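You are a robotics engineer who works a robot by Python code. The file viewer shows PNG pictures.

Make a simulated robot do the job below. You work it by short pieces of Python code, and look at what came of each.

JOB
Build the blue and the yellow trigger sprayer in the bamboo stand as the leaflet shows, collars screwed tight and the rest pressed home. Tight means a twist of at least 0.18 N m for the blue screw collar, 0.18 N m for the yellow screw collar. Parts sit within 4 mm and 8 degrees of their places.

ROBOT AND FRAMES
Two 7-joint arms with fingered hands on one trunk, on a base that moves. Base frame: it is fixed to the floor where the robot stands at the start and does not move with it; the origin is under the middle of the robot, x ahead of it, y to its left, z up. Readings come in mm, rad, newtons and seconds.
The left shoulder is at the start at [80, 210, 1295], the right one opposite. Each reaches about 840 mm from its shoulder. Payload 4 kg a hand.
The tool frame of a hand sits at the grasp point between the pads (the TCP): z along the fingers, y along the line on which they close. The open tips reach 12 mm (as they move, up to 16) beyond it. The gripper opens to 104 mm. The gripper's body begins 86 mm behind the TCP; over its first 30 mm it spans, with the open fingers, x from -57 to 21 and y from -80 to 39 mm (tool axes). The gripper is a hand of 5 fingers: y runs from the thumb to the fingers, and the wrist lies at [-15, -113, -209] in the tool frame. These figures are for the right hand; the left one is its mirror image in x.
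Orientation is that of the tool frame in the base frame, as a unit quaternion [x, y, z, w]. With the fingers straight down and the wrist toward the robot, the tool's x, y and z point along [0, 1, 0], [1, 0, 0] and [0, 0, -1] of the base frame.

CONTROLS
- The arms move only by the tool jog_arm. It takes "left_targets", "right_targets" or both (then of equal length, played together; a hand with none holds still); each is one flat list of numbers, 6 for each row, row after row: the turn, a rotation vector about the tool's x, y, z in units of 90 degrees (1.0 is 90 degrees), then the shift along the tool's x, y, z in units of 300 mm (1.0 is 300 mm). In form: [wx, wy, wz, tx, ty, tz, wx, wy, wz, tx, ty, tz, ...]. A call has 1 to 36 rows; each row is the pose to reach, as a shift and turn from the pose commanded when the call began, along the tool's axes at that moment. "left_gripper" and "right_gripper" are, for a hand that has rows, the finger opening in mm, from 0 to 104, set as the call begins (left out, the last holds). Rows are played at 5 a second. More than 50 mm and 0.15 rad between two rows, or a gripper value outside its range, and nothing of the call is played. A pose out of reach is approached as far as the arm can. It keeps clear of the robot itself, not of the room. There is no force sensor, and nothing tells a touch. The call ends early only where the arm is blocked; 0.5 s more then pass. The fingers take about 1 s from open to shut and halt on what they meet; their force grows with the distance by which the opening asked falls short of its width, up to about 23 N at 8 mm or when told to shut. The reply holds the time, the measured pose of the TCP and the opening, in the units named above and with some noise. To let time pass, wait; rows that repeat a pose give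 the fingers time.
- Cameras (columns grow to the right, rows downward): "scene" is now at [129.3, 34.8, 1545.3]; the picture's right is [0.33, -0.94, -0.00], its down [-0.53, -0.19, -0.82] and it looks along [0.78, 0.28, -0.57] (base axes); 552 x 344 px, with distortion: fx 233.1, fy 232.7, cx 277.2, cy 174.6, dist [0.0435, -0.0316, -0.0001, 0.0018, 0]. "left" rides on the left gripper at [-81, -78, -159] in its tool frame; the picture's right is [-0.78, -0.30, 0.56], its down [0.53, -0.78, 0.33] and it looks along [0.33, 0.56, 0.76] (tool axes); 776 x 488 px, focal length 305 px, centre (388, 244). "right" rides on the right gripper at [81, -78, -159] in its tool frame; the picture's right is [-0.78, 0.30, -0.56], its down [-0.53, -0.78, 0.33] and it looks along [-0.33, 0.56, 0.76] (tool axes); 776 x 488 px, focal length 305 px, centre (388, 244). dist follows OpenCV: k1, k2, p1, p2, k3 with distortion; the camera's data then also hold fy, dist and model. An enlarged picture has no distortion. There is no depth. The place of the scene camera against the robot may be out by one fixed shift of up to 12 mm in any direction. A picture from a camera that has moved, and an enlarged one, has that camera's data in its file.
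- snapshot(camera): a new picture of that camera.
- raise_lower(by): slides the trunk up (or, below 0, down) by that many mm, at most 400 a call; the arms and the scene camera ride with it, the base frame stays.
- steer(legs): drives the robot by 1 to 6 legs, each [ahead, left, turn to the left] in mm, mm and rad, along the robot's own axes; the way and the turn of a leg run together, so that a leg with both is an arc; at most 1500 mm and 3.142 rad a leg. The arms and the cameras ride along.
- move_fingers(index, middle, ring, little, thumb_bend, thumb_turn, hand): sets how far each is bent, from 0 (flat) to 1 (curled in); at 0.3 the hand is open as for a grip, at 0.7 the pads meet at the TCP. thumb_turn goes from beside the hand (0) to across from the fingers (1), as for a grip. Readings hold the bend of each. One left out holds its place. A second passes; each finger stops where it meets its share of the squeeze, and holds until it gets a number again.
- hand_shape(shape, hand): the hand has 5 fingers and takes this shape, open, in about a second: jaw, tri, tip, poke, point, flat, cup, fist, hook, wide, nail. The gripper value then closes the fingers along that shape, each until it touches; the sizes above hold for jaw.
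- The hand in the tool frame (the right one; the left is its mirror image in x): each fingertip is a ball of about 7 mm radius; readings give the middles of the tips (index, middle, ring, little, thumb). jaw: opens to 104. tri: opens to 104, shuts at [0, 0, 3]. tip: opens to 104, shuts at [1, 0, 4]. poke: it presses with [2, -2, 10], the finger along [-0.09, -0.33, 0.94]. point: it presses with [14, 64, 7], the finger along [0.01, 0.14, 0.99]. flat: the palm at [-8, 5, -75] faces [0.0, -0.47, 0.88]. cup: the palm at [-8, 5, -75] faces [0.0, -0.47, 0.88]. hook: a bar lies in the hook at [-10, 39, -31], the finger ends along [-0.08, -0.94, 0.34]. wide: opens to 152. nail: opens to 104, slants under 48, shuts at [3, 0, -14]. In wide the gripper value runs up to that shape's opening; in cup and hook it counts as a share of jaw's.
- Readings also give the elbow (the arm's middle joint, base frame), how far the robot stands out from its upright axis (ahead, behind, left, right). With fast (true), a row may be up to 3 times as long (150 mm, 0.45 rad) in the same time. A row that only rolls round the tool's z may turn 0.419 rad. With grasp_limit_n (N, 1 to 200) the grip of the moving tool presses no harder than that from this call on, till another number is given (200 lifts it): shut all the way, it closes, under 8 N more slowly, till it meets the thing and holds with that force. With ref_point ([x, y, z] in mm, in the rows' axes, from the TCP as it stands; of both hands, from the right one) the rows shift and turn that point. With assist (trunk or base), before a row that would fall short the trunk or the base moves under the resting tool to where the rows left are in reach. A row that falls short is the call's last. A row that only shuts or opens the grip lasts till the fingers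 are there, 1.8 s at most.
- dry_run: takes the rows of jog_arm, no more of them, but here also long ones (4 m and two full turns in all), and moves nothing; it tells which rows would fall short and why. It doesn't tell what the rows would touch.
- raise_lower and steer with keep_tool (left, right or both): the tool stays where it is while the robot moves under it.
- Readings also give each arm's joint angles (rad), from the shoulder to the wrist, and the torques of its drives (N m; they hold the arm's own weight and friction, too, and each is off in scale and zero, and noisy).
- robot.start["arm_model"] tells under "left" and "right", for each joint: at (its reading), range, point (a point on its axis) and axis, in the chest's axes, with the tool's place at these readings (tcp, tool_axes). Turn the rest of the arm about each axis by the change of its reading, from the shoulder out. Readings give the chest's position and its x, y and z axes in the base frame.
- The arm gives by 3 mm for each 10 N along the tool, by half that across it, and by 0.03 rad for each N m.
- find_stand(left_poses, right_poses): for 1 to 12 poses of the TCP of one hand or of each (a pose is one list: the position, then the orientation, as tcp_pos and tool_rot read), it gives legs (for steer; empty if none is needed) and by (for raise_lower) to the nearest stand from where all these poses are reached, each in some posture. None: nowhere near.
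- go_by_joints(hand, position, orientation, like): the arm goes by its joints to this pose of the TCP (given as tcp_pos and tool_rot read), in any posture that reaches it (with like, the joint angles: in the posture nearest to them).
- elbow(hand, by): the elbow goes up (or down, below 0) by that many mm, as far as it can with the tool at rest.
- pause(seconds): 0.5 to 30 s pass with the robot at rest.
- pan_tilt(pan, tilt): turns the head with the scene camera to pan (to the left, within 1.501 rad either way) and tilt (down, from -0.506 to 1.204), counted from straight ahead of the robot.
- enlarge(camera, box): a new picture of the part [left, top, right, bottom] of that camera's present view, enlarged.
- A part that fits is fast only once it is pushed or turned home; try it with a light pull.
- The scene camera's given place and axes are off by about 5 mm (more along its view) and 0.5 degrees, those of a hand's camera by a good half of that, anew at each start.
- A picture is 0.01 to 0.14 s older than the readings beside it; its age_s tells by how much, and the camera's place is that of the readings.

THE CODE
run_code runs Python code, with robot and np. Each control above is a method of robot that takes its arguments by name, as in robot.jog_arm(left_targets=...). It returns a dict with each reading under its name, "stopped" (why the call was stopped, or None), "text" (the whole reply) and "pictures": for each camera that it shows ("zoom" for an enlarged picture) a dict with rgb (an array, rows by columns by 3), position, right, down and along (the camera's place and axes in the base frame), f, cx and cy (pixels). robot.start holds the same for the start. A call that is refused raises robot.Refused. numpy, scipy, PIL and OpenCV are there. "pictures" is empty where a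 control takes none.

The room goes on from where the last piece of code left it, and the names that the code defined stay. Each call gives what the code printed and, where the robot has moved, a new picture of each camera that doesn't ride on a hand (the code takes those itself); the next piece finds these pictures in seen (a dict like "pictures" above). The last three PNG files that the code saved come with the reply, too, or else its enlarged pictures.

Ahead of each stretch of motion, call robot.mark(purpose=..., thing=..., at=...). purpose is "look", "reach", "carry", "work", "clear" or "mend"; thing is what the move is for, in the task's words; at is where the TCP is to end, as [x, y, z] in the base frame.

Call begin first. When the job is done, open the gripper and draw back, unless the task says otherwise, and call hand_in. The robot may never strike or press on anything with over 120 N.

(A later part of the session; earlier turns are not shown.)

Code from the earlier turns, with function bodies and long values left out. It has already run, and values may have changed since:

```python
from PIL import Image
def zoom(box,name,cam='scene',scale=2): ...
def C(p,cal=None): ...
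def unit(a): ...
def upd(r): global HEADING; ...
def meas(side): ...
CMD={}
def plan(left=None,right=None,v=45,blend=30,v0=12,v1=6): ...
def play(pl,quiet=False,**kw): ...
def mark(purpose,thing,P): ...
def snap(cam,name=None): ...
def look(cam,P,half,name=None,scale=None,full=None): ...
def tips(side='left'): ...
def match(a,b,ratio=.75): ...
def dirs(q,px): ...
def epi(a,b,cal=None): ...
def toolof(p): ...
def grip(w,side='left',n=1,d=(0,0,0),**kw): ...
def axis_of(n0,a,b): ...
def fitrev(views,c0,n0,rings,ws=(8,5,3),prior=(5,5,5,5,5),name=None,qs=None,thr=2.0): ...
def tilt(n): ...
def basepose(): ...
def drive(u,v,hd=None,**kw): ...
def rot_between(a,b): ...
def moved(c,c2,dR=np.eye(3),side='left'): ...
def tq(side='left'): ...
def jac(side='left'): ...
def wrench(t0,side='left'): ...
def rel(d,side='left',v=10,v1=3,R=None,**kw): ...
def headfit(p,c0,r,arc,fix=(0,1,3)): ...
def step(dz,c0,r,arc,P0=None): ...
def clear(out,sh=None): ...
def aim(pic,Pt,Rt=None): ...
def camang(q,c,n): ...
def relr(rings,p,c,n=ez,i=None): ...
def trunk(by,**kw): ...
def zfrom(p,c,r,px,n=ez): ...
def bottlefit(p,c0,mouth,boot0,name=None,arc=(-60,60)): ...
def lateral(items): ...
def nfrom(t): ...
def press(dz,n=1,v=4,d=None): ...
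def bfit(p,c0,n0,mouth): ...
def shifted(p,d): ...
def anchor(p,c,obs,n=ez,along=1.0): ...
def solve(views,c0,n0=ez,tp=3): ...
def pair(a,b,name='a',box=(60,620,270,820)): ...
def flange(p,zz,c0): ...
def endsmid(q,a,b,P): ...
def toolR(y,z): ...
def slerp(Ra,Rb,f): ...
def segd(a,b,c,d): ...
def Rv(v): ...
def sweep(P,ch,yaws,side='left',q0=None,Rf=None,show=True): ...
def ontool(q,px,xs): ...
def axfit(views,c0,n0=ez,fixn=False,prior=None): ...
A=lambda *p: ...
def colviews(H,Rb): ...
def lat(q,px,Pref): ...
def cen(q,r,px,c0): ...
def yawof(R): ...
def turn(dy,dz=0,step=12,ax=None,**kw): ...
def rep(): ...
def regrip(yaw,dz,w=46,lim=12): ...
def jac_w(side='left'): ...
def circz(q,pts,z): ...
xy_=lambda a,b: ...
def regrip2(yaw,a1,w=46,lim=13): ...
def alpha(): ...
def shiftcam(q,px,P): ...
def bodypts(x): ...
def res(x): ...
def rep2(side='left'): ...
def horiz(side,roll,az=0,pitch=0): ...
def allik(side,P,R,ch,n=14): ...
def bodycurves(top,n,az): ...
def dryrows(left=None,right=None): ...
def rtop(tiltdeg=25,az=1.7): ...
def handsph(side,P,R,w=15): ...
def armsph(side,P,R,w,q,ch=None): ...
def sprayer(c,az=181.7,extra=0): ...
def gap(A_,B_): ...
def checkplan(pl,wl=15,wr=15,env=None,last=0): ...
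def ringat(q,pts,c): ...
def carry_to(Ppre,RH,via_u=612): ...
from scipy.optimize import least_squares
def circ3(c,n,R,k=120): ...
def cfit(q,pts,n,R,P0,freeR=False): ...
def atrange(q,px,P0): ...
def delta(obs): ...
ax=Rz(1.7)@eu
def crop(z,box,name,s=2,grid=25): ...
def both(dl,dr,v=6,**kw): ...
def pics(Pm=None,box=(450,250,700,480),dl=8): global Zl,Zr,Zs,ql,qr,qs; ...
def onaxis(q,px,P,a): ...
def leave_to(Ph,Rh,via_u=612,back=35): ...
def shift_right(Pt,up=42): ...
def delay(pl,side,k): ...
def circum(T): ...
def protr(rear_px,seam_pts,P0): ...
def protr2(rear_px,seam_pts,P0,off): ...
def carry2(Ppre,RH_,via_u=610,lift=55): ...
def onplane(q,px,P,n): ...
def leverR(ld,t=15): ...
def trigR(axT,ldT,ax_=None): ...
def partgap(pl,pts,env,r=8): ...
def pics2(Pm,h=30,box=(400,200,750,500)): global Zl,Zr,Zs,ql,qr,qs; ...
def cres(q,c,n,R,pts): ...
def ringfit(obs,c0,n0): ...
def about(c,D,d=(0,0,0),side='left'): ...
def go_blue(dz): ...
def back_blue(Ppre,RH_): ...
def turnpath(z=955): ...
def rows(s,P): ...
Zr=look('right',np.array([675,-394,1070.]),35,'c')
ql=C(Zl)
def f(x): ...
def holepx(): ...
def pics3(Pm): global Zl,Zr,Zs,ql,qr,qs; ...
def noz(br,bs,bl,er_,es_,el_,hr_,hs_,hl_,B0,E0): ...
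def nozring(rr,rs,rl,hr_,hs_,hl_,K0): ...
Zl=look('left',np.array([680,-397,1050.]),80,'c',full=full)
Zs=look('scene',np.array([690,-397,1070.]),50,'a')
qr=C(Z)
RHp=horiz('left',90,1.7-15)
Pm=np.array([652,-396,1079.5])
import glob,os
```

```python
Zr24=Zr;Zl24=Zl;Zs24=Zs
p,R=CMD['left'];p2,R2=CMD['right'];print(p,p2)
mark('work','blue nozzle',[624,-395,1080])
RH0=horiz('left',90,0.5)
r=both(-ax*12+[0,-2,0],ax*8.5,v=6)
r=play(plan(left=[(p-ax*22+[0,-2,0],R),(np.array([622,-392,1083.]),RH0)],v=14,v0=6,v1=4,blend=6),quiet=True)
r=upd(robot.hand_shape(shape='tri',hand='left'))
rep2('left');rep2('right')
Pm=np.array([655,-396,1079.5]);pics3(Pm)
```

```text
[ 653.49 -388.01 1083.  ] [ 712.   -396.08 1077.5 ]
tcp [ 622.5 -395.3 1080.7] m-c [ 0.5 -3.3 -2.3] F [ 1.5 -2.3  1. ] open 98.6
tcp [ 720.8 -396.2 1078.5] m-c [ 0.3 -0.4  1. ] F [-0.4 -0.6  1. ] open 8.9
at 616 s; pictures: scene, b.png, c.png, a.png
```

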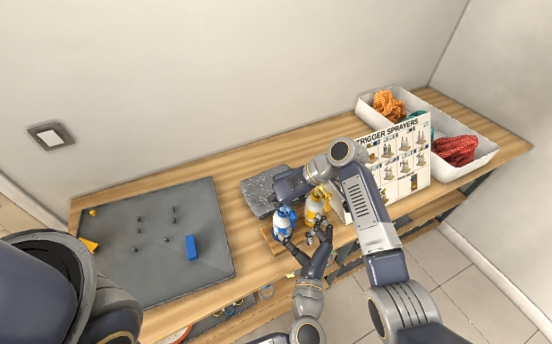

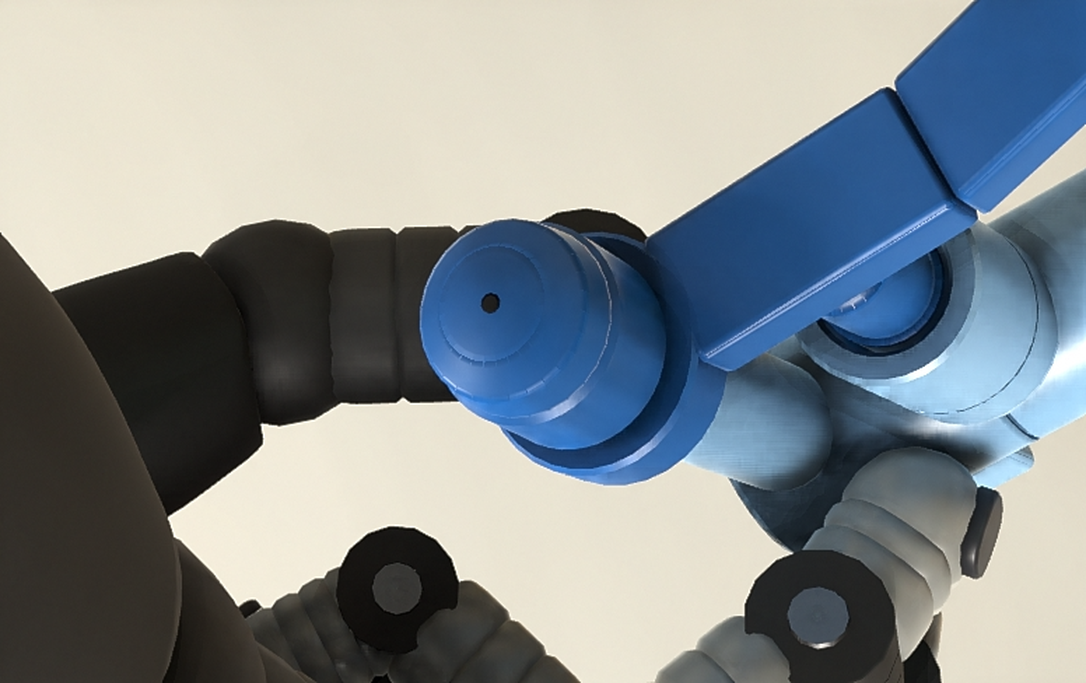

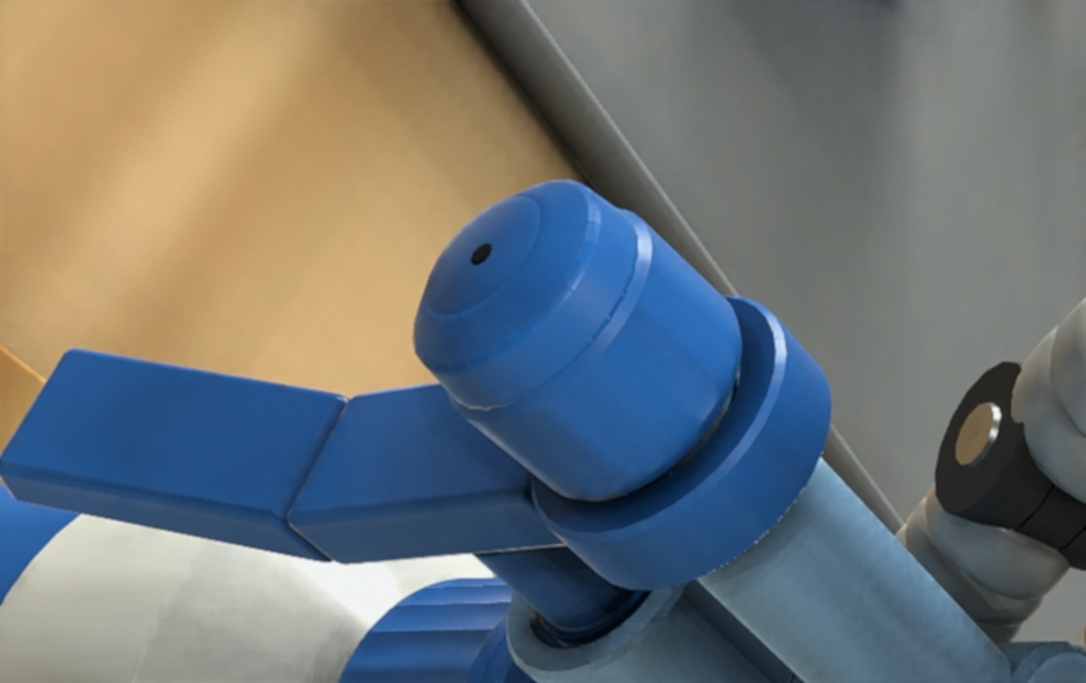

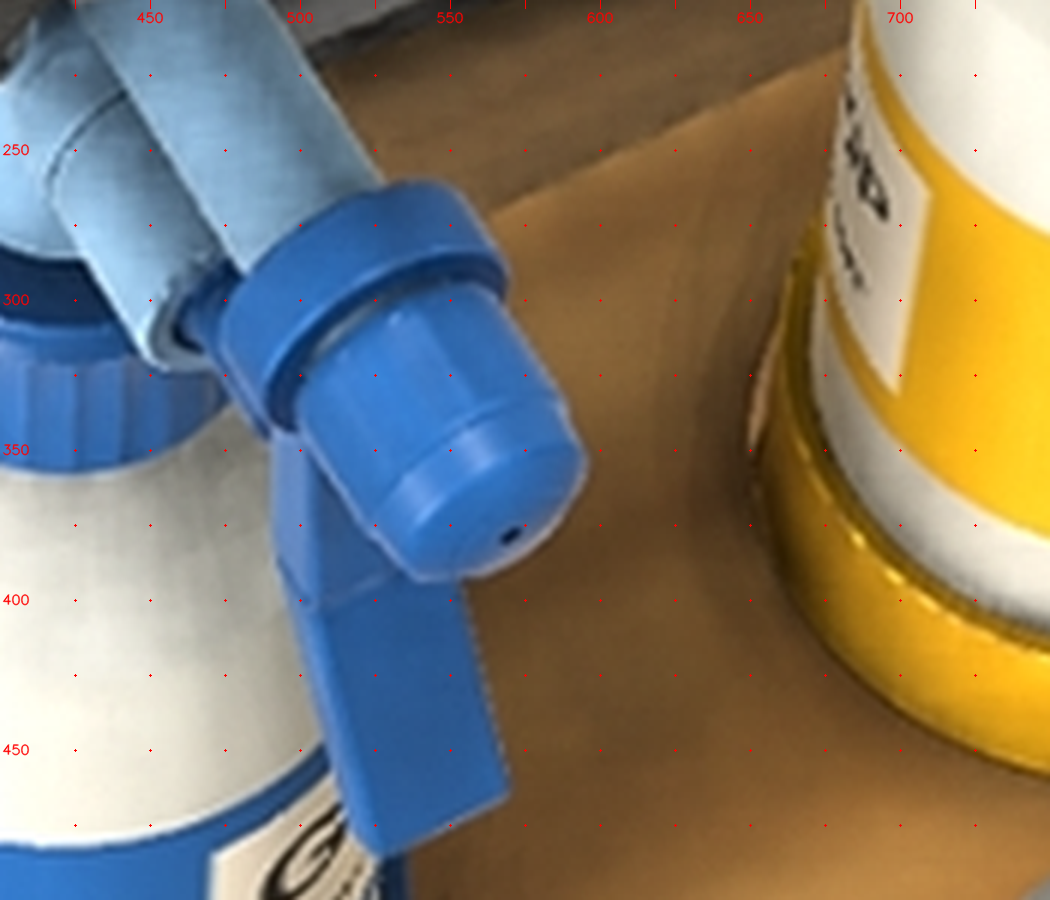

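```python
Zr_n=Zr;Zl_n=Zl;Zs_n=Zs
nozring([(830,400),(815,470),(770,535),(705,576)],[(480,286),(503,268),(527,260),(545,261)],[(726,375),(708,430),(665,472),(615,485)],(481,253),(570,378),(490,302),np.array([672,-395,1079.5]))
crop(Zr,(500,270,840,610),'a',3);crop(Zl,(410,200,750,500),'b',3)
Zy=look('left',np.array([664,-518.5,1079.]),20,'c');qy=C(Zy)
```

```text
[ 671.8 -394.  1080. ] 2.3
[ 672.4 -394.9 1079.7] 0.8
[ 672.3 -395.3 1078.5] 0.6
hole->ring back (array([25.01,  1.24,  0.59]), array([[ 0.37,  0.24,  0.48],
       [-0.62, -0.57, -0.14],
       [ 0.26,  0.33, -0.34]]))
at 616 s; pictures: a.png, b.png, c.png
```

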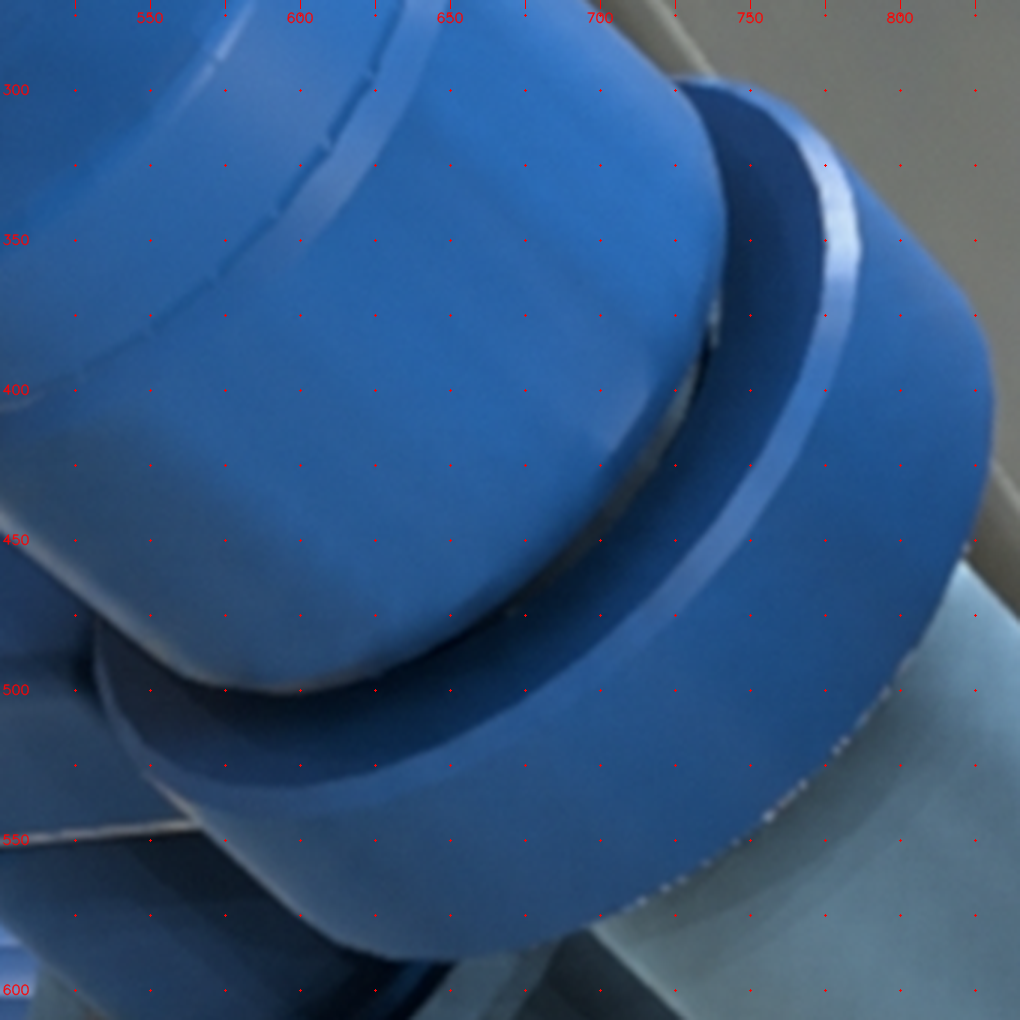

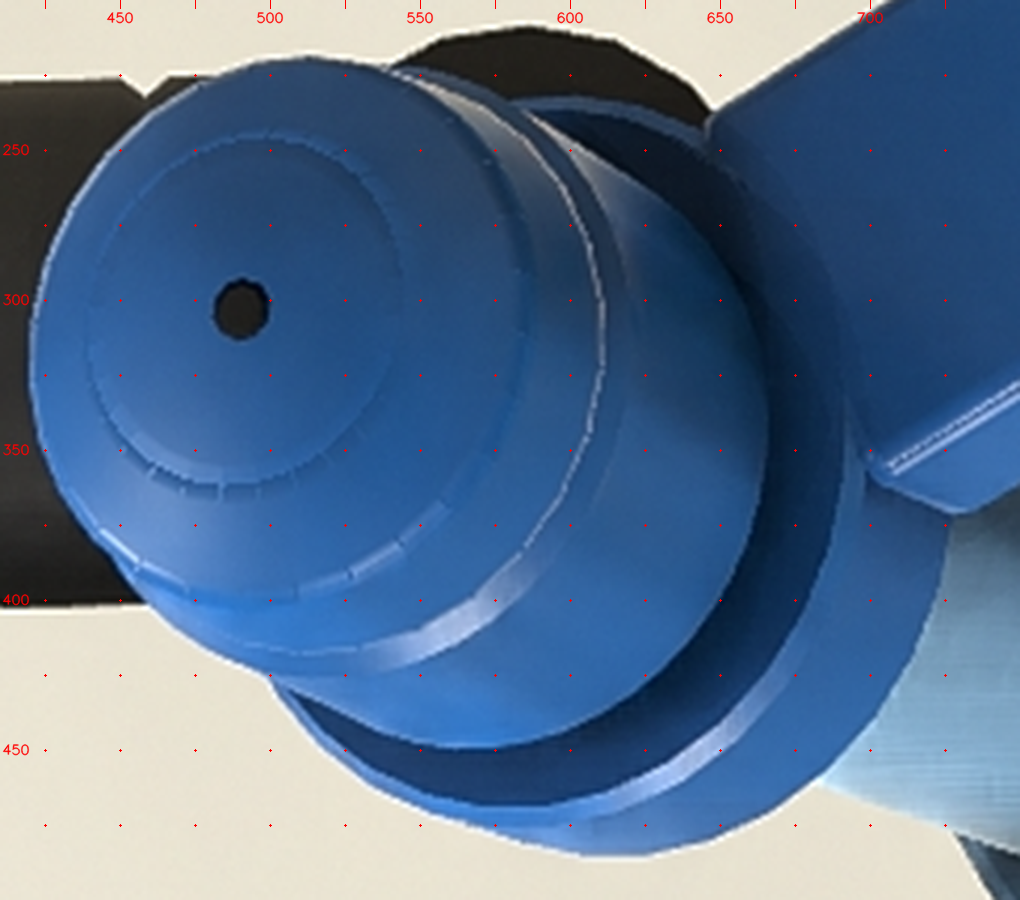

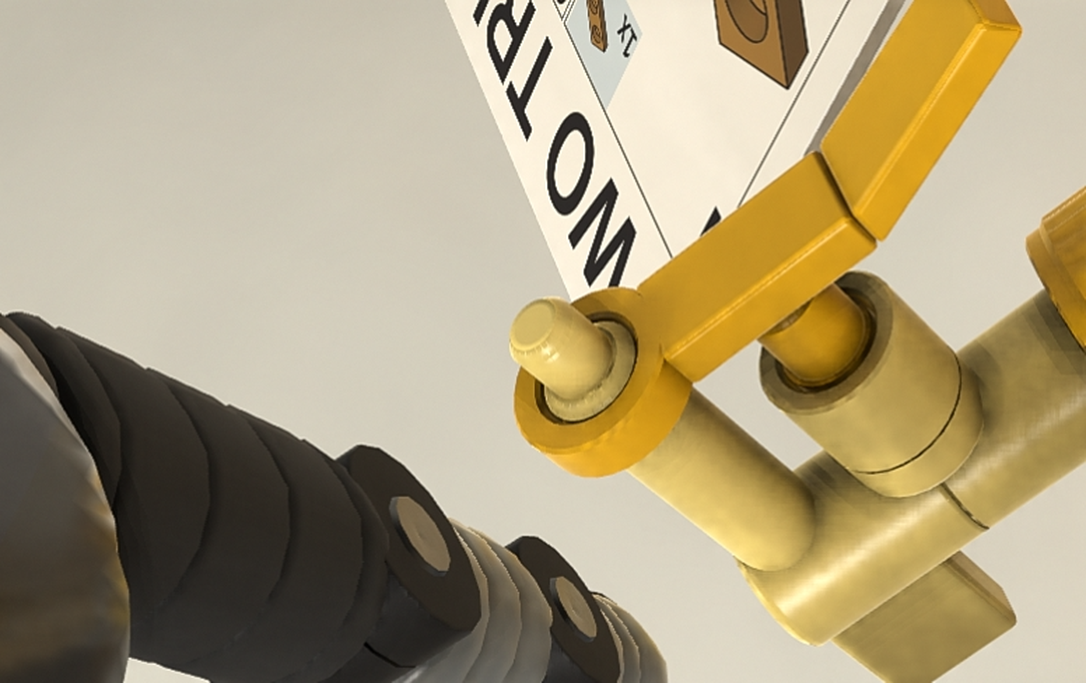

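```python
nb_r=[(736,315),(742,345),(728,392),(705,435),(665,478),(625,495),(592,500),(562,492)]
rf_r=[(750,305),(769,322),(775,352),(770,388),(745,435),(715,472),(680,500),(635,523),(595,532),(560,527),(540,510)]
nb_l=[(640,272),(660,303),(666,340),(660,378),(640,415),(605,441),(570,449),(545,445)]
rf_l=[(600,237),(630,243),(690,345),(688,380),(670,418),(640,449),(605,466),(570,468),(540,459),(515,440)]
a0=unit(np.array([1,0.02,0]))
out={}
for nm,pr_,pl_,R0,P0 in (('base',nb_r,nb_l,8.7,[663.5,-395,1079.5]),('ring',rf_r,rf_l,10.1,[665.5,-395,1079.5])):
    c1=cfit(qr,pr_,a0,R0,np.array(P0),freeR=True);c2=cfit(ql,pl_,a0,R0,np.array(P0),freeR=True);out[nm]=(c1,c2);print(nm,c1,c2)
print(delta([(qr,out['base'][0][0],out['ring'][0][0],1),(ql,out['base'][1][0],out['ring'][1][0],1)]))
H0=np.array([647.5,-395.5,1079.5])
print(delta([(qr,atrange(qr,(481,253),H0),out['base'][0][0],1),(ql,atrange(ql,(490,302.5),H0),out['base'][1][0],1)]))
print(atrange(ql,(490,302.5),H0),atrange(qr,(481,253),H0))
```

```text
base (array([ 663.77, -394.17, 1080.28]), np.float64(8.492933453525591), np.float64(5.0710008247629)) (array([ 663.74, -395.49, 1078.41]), np.float64(8.8791188014168), np.float64(0.49061922035286065))
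ring (array([ 665.31, -394.05, 1080.  ]), np.float64(10.20829970966994), np.float64(1.5223903407625616)) (array([ 665.76, -395.45, 1078.4 ]), np.float64(10.287443864498703), np.float64(1.647982271868731))
(array([ 1.54,  0.18, -0.24]), array([[ 0.  ,  0.05,  0.04],
       [-0.  , -0.05, -0.04]]))
(array([16.28,  0.56,  0.86]), array([[ 0.  ,  0.04,  0.03],
       [-0.  , -0.04, -0.03]]))
[ 647.93 -396.27 1077.71] [ 647.26 -394.9  1079.75]
at 616 s; pictures: none, as the robot has not moved
```

```python
T0=tq('left');TR0=tq('right')
mark('work','blue nozzle',[652,-394.6,1077])
Pg=np.array([651.5,-391.6,1079.8])
r=play(plan(left=[(Pg-ax*14,RH0),(Pg,RH0)],v=10,v0=4,v1=3,blend=4),quiet=True,left_gripper=32)
print(meas('left')[0].round(1),tips('left').round(1)[[0,1,4]])
r=grip(0,'left',grasp_limit_n=12)
rep2('left');rep2('right');print(tips('left').round(1)[[0,1,4]]);pics3(Pm)
```

```text
[ 653.1 -395.  1078. ] [[ 657.3 -418.4 1069.8]
 [ 656.2 -419.6 1087.1]
 [ 655.5 -373.1 1077. ]]
t 618.3 left tcp [ 653.1 -395.1 1078. ] meas-cmd [ 1.6 -3.5 -1.8] rot [ 0.14 -0.33  0.12] open 12.1 q [-0.14, -0.241, -0.653, 1.637, -1.81, -0.949, 0.15] elb [ 439.   17. 1108.] chest z 1396.8
tcp [ 653.1 -395.1 1078. ] m-c [ 1.6 -3.5 -1.8] F [-0.2  0.5  0.4] open 12.1
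tcp [ 720.8 -396.2 1078.5] m-c [ 0.3 -0.4  1. ] F [ 0.4  0.1 -0.6] open 9.0
[[ 657.4 -406.3 1068.9]
 [ 656.7 -409.3 1086.8]
 [ 656.  -383.5 1077.8]]
at 618 s; pictures: scene, b.png, c.png, a.png
```

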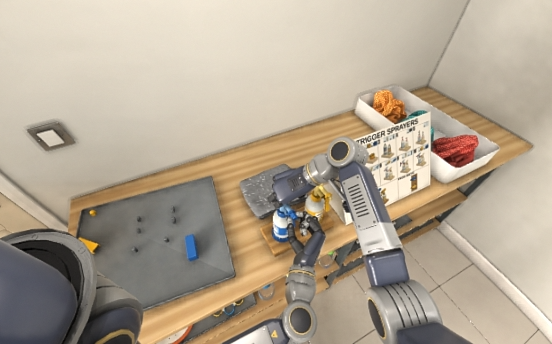

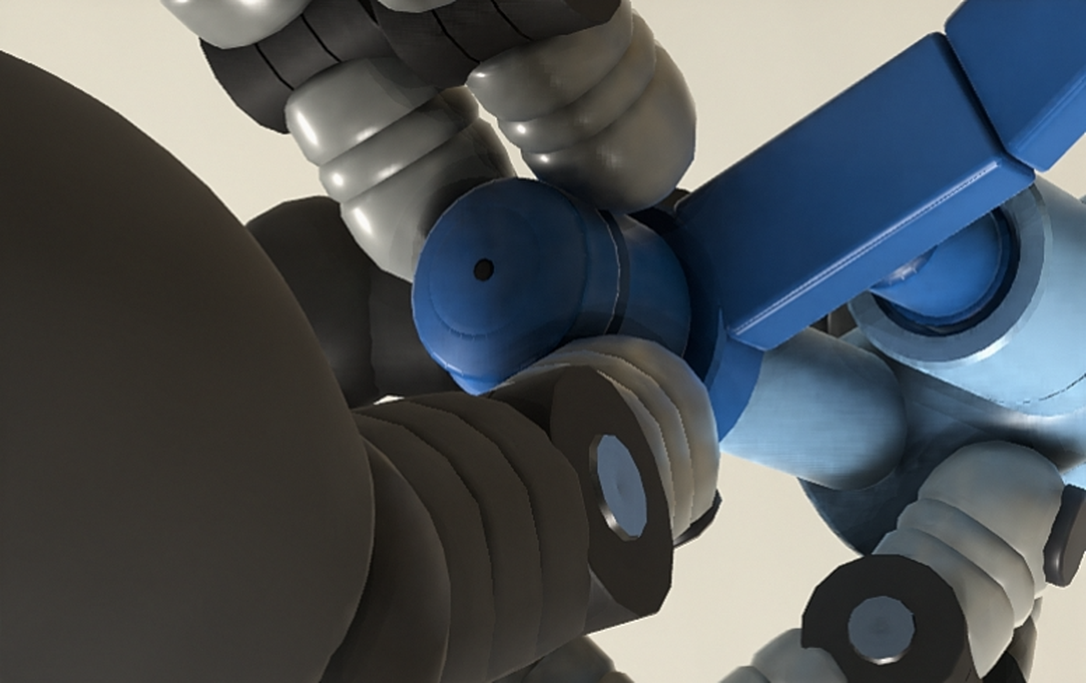

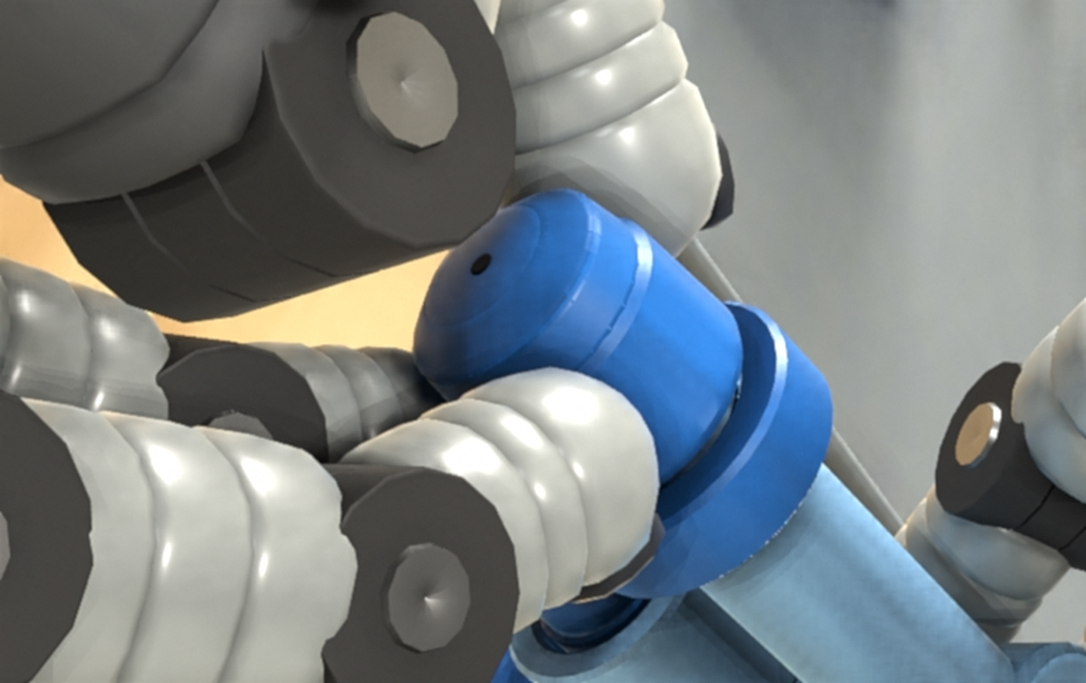

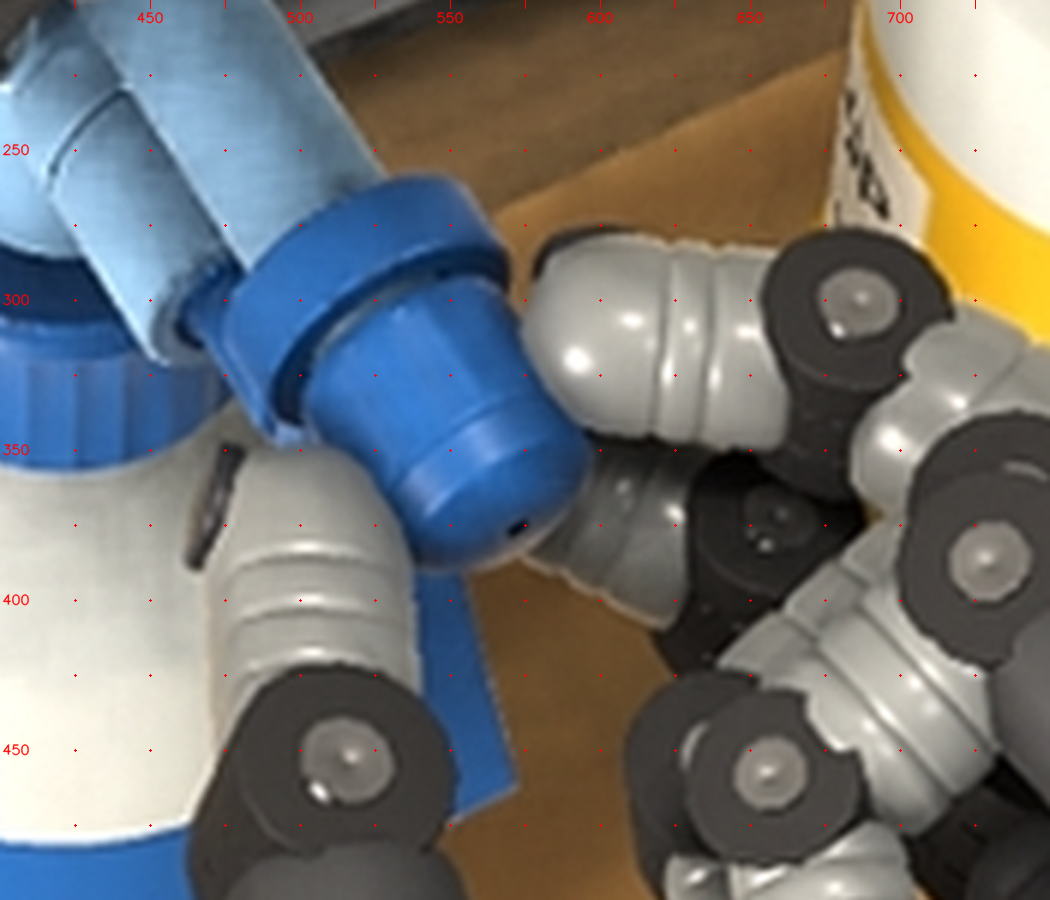

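```python
Zr_g=Zr
r=both(-ax*7.5,ax*5.5,v=5)
rep2('left');rep2('right');print(tips('left').round(1)[[0,1,4]],tips('right').round(1)[[0,1,4]]);pics3(Pm)
```

```text
tcp [ 644.2 -395.3 1076.8] m-c [ 0.2 -3.5 -3. ] F [ 0.5 -0.1 -0.1] open 8.8
tcp [ 724.6 -395.7 1078.4] m-c [-1.4 -0.1  0.9] F [ 0.3 -0.5 -0.2] open 9.0
[[ 646.2 -401.4 1070.1]
 [ 644.2 -401.6 1085.4]
 [ 644.1 -392.4 1077. ]] [[ 718.6 -382.2 1071.3]
 [ 735.5 -385.9 1078.8]
 [ 728.7 -409.5 1076.9]]
at 620 s; pictures: scene, b.png, c.png, a.png
```

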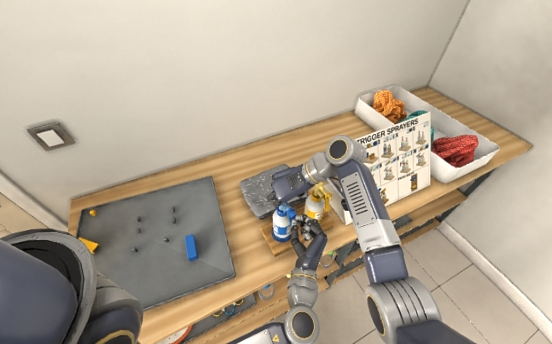

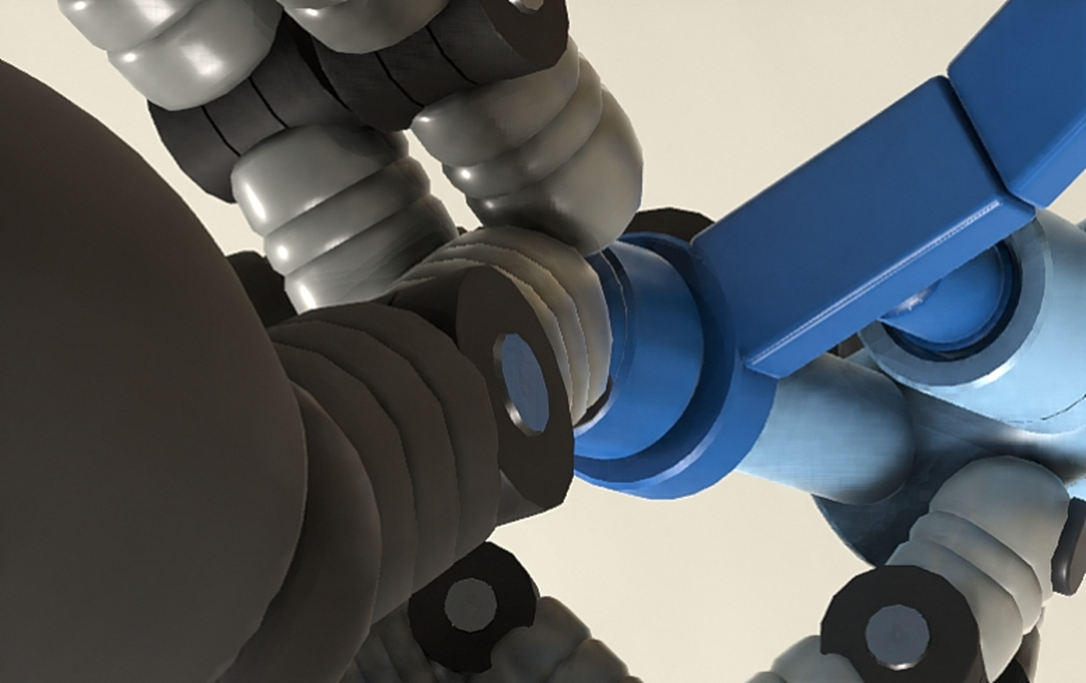

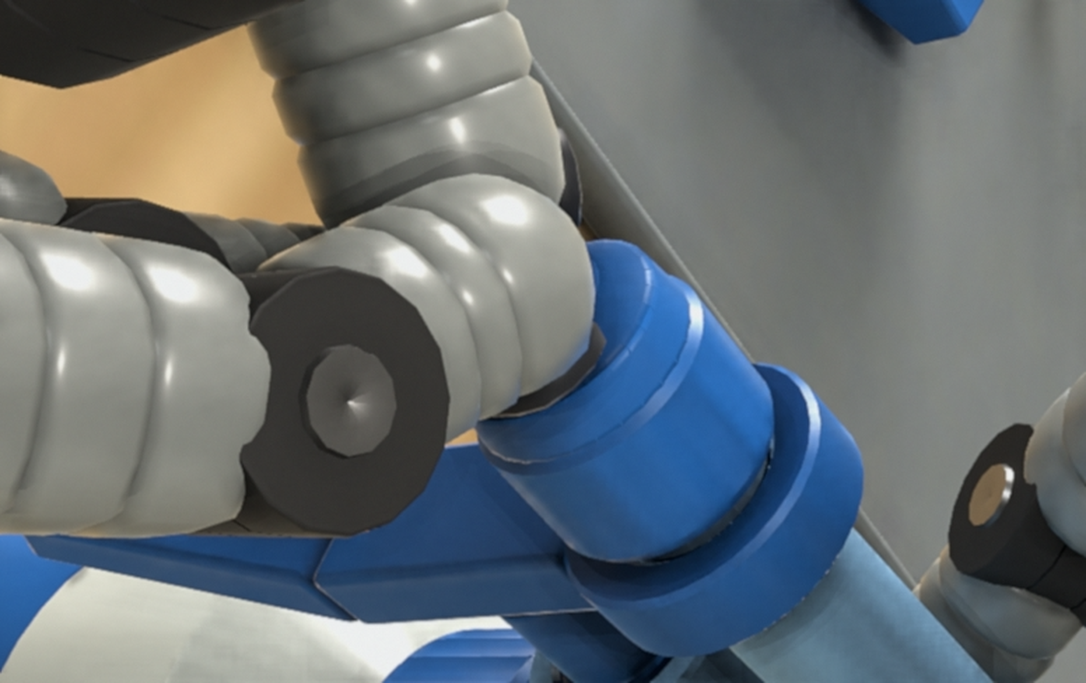

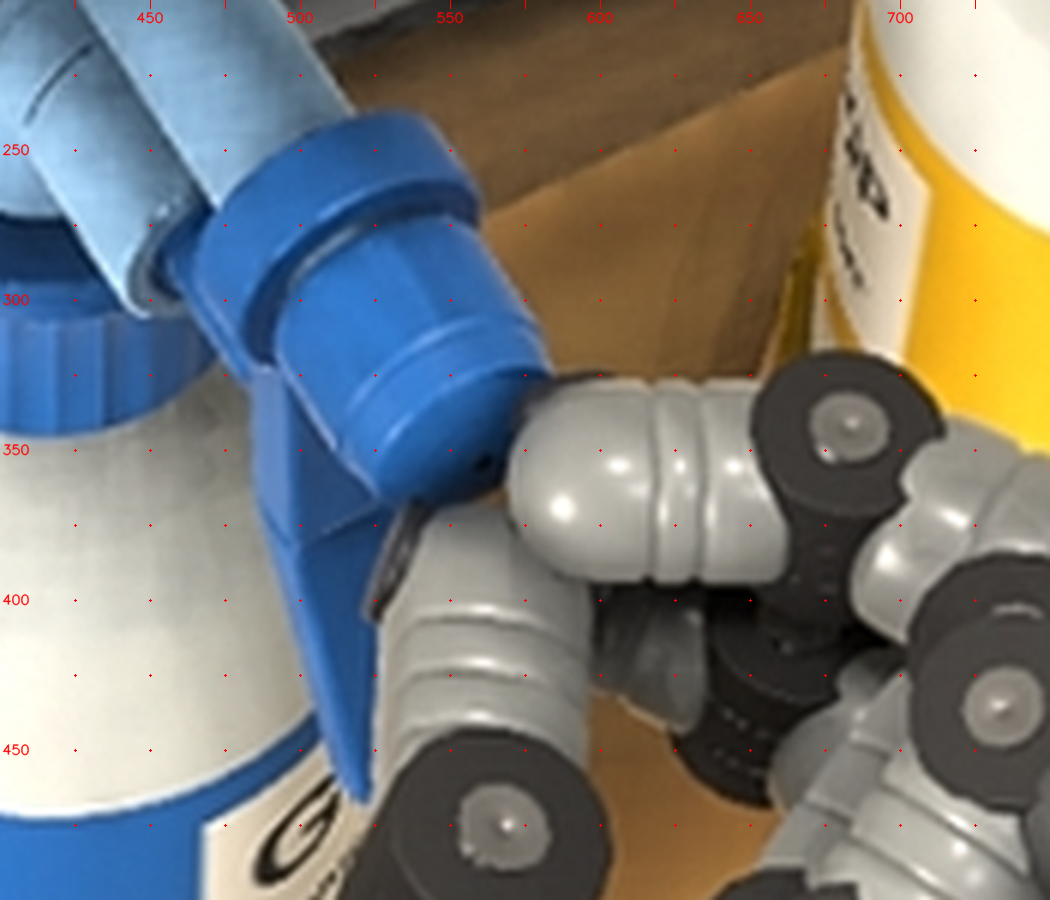

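```python
crop(Zr,(530,335,870,675),'a',3);crop(Zl,(500,200,840,520),'b',3);crop(Zr_g,(500,275,840,615),'c',3)
```

```text
at 620 s; pictures: a.png, b.png, c.png
```

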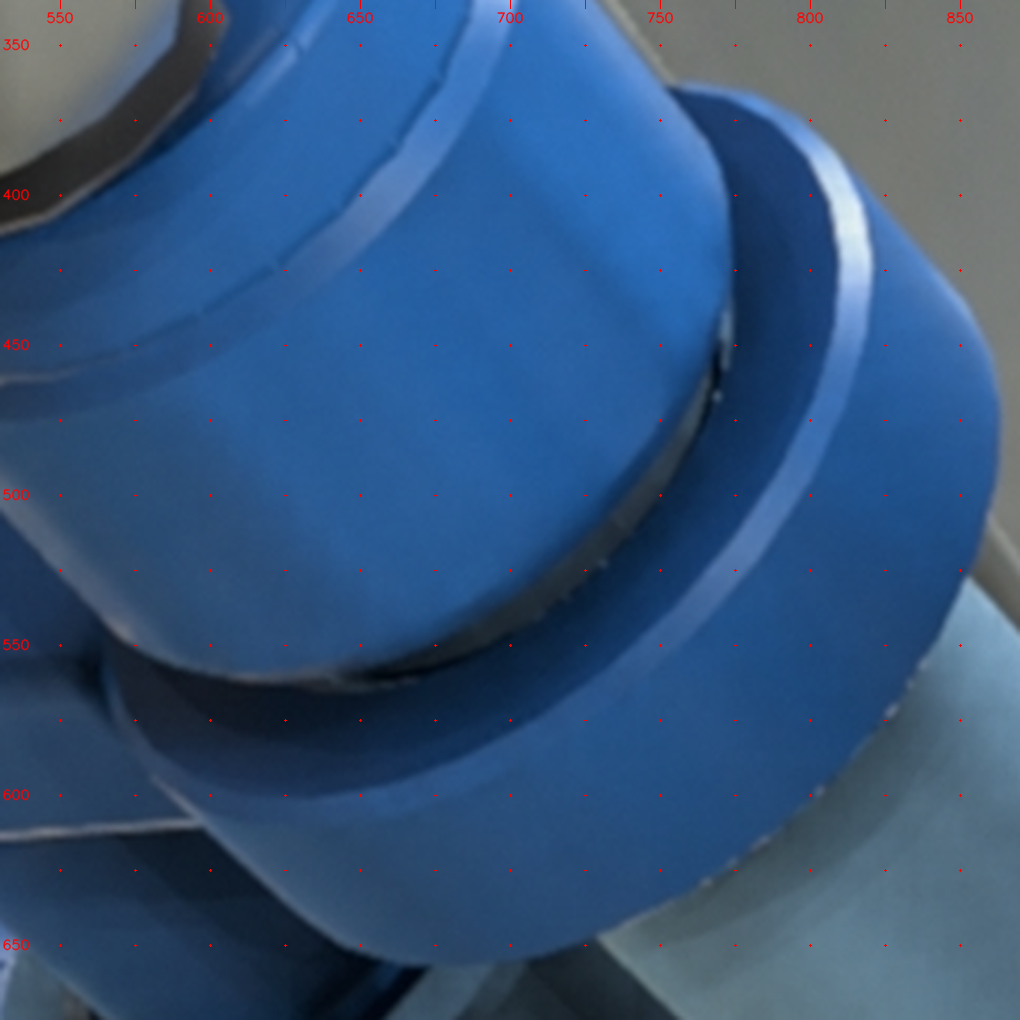

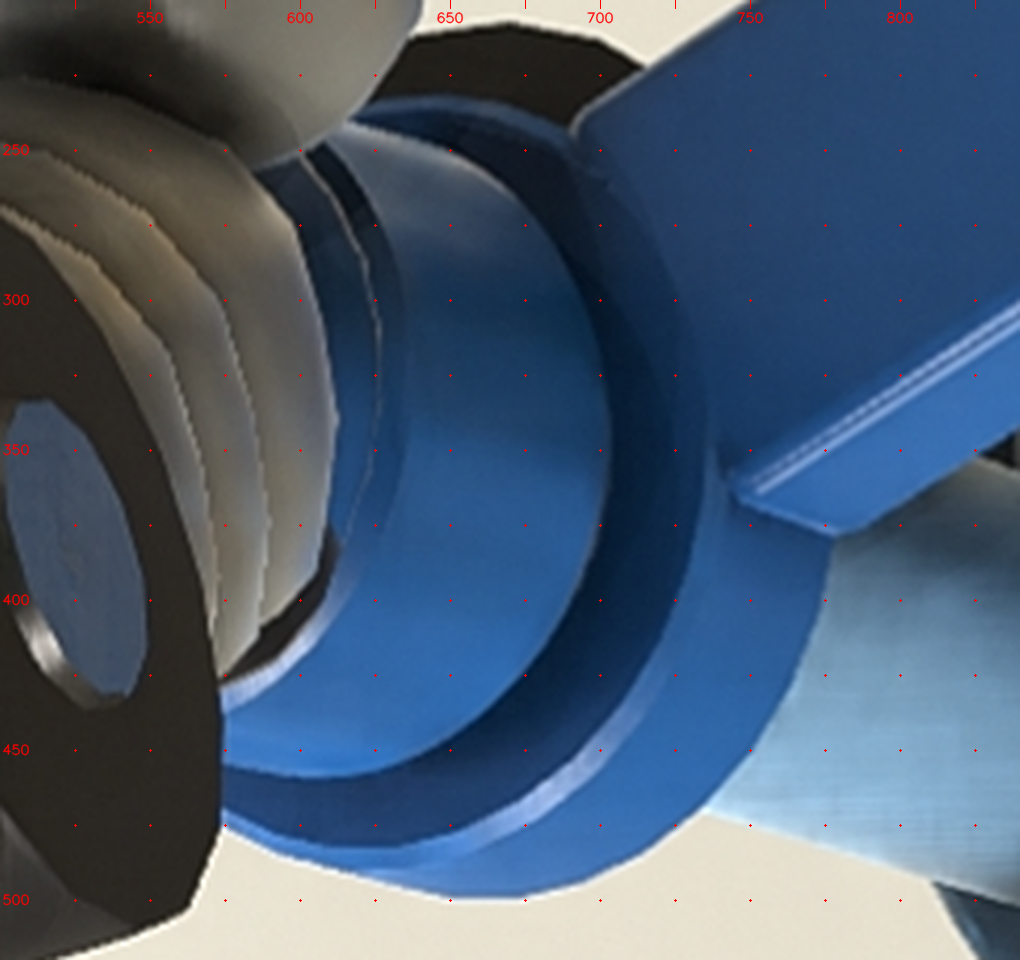

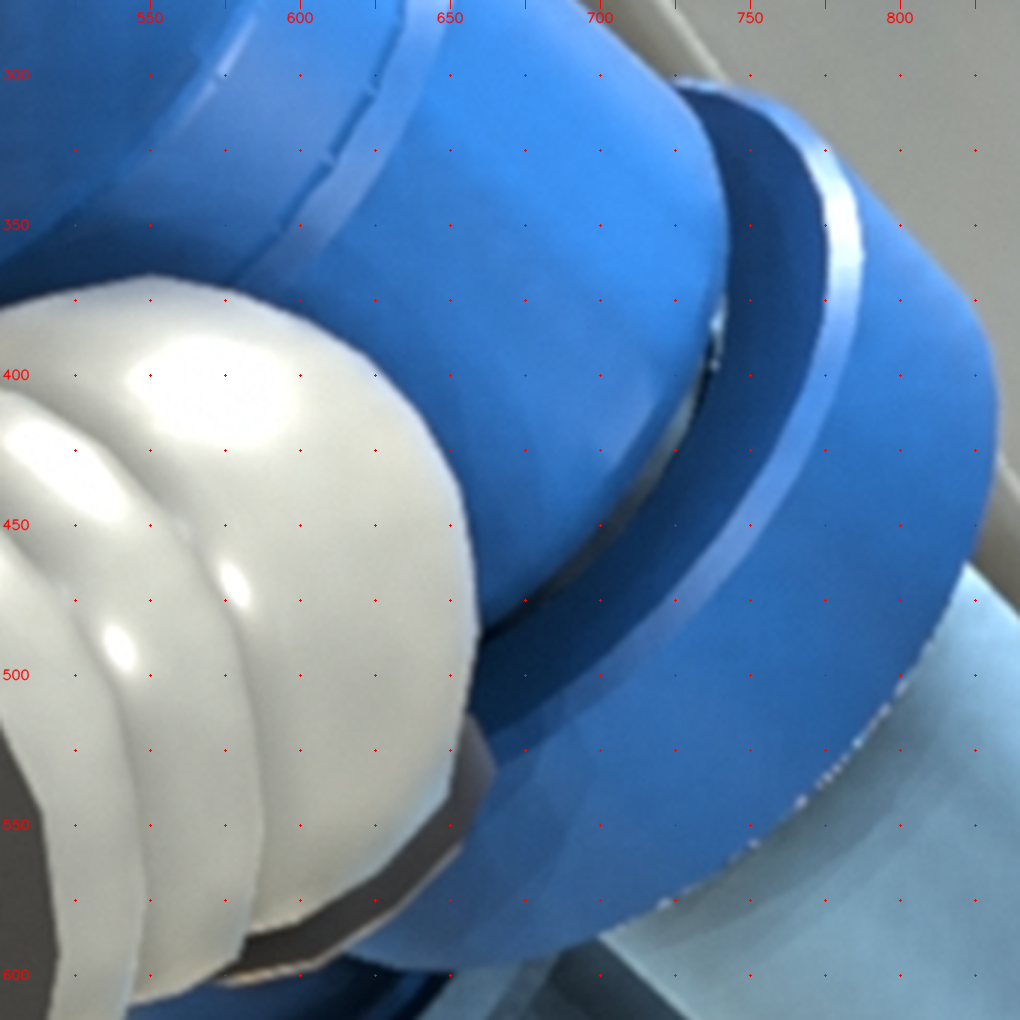

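```python
Zy=look('left',np.array([664,-518.5,1079.]),12,None);qy=C(Zy);crop(Zy,(400,220,750,520),'a',3)
Zy2=look('scene',np.array([664,-518.5,1079.]),12,None);qy2=C(Zy2);crop(Zy2,(470,260,640,430),'b',6)
print(unit(np.array([664,-518.5,1079.])-qy['position']),unit(np.array([664,-518.5,1079.])-qy2['position']))
crop(Zr_n,(0,0,1086,683),'c',1)
```

```text
[ 0.63 -0.72  0.3 ] [ 0.41 -0.44 -0.8 ]
at 620 s; pictures: a.png, b.png, c.png
```

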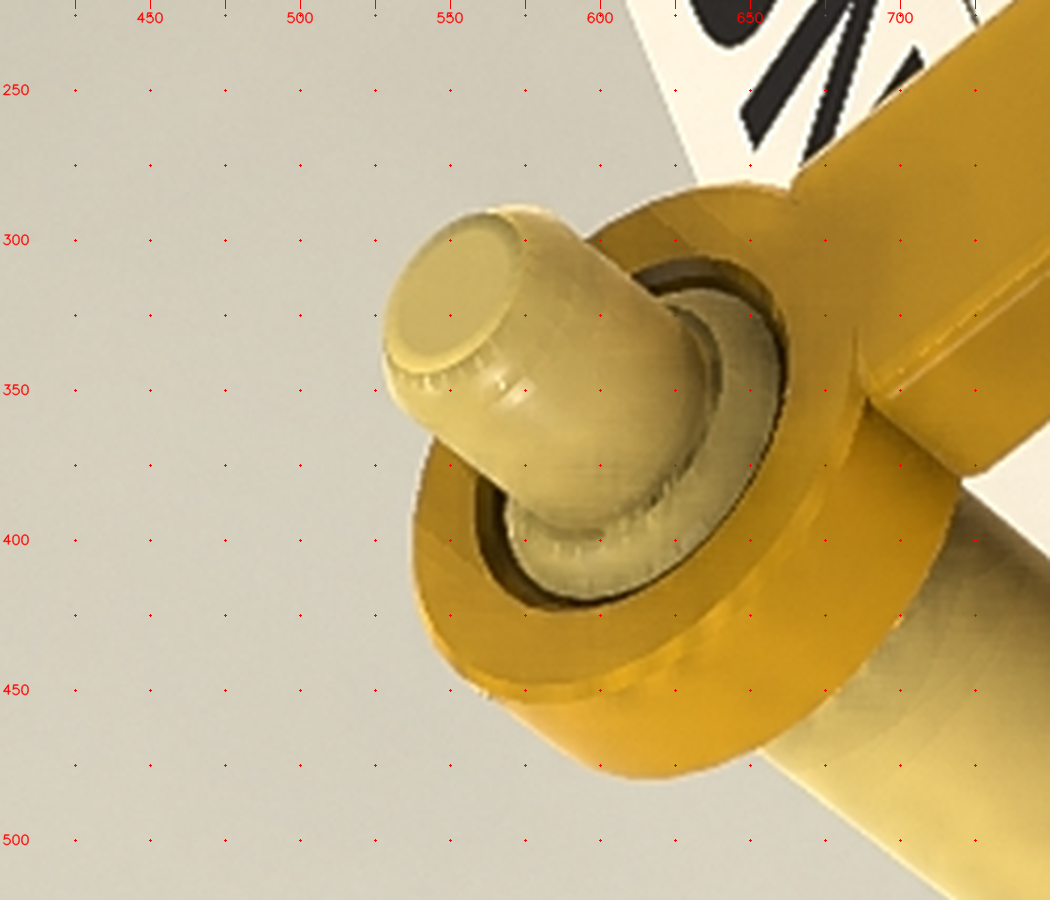

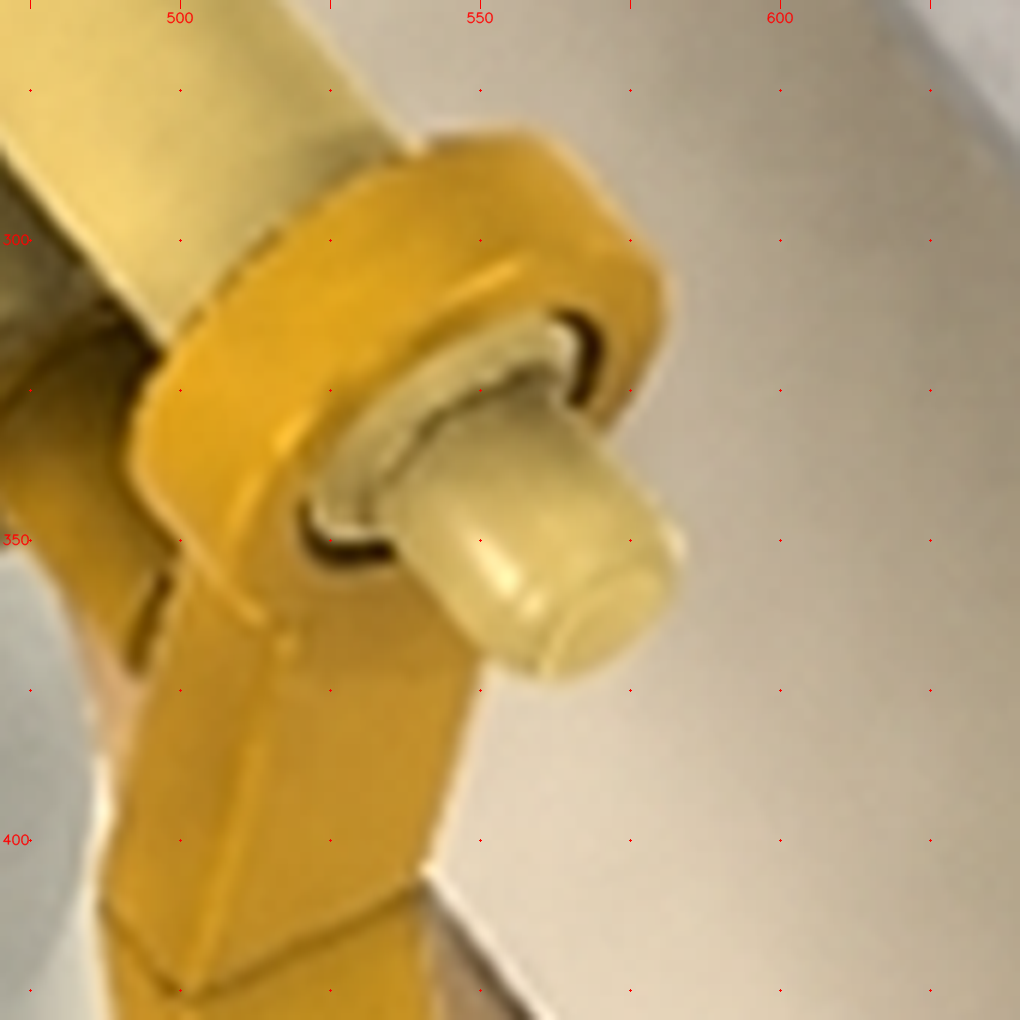

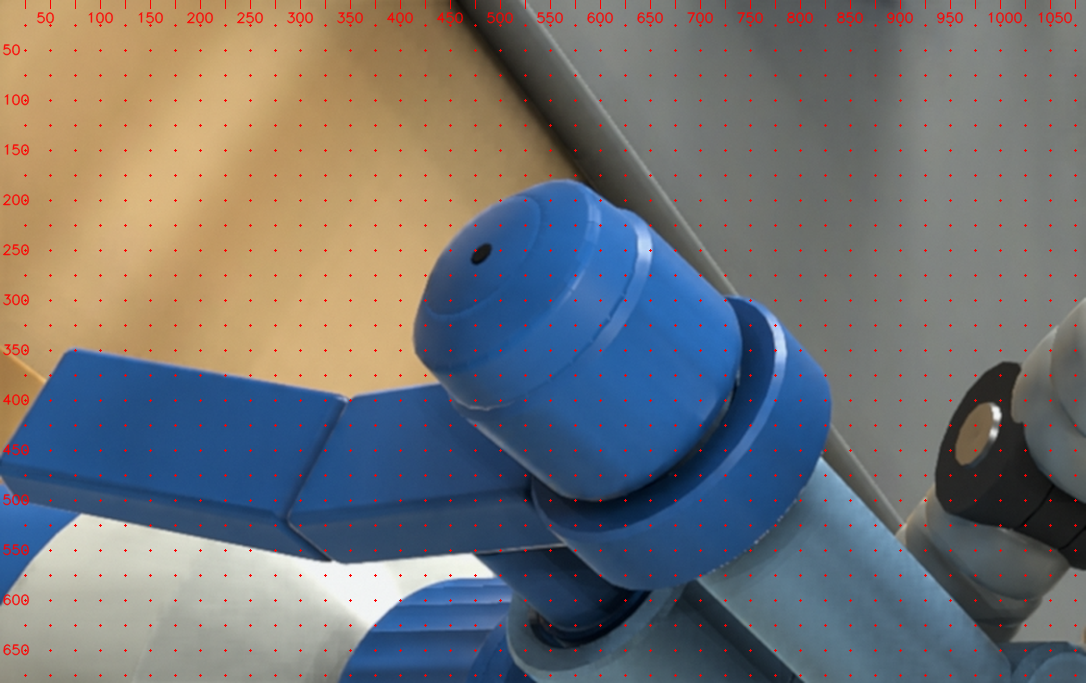

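```python
ri=[(612,311),(635,305),(655,320),(663,345),(655,375),(632,402),(605,419),(583,423),(565,413),(558,390)]
pb=[(625,322),(638,338),(639,355),(625,380),(605,397),(590,400)]
pt=[(566,291),(575,305),(565,330),(545,344),(530,338),(530,320),(545,298)]
c0=np.array([669,-518.5,1078.]);a0=unit(np.array([1,0.026,0]))
c,Rr,e=cfit(qy,ri,a0,7.2,c0,freeR=True);print(c,Rr,e)
for nm,pts,R0 in (('root',pb,4.7),('tip',pt,3.3)):
    s=least_squares(lambda x:cres(qy,c+a0*x[0],a0,R0+x[1],pts),[-1 if nm=='root' else -9,0]);print(nm,s.x.round(2),np.abs(s.fun).max().round(2))
```

```text
[ 671.41 -517.22 1075.83] 7.23093415725848 1.80612279612988
root [-0.85  0.12] 0.09
tip [-10.12  -0.08] 0.15
at 620 s; pictures: none, as the robot has not moved
```

```python
p,R=CMD['left'];p2,R2=CMD['right']
mark('mend','blue nozzle',[624,-393,1079.5])
PR0=np.array([720.5,-395.9,1077.5])
r=play(plan(left=[(p-ax*12,R),(np.array([623,-390.5,1082.3]),RHp)],right=[(PR0,R2)],v=10,v0=6,v1=4,blend=6),quiet=True)
r=upd(robot.hand_shape(shape='poke',hand='left'))
T0=tq('left');TR0=tq('right');print(tips('left')[0].round(1))
Zr=look('right',Pm-ax*8,24,'a');qr=C(Zr);Zs=look('scene',Pm-ax*8,25,None);qs=C(Zs);crop(Zs,(400,200,750,500),'b',3)
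```

```text
[ 625.5 -395.6 1077.7]
at 624 s; pictures: scene, a.png, b.png
```

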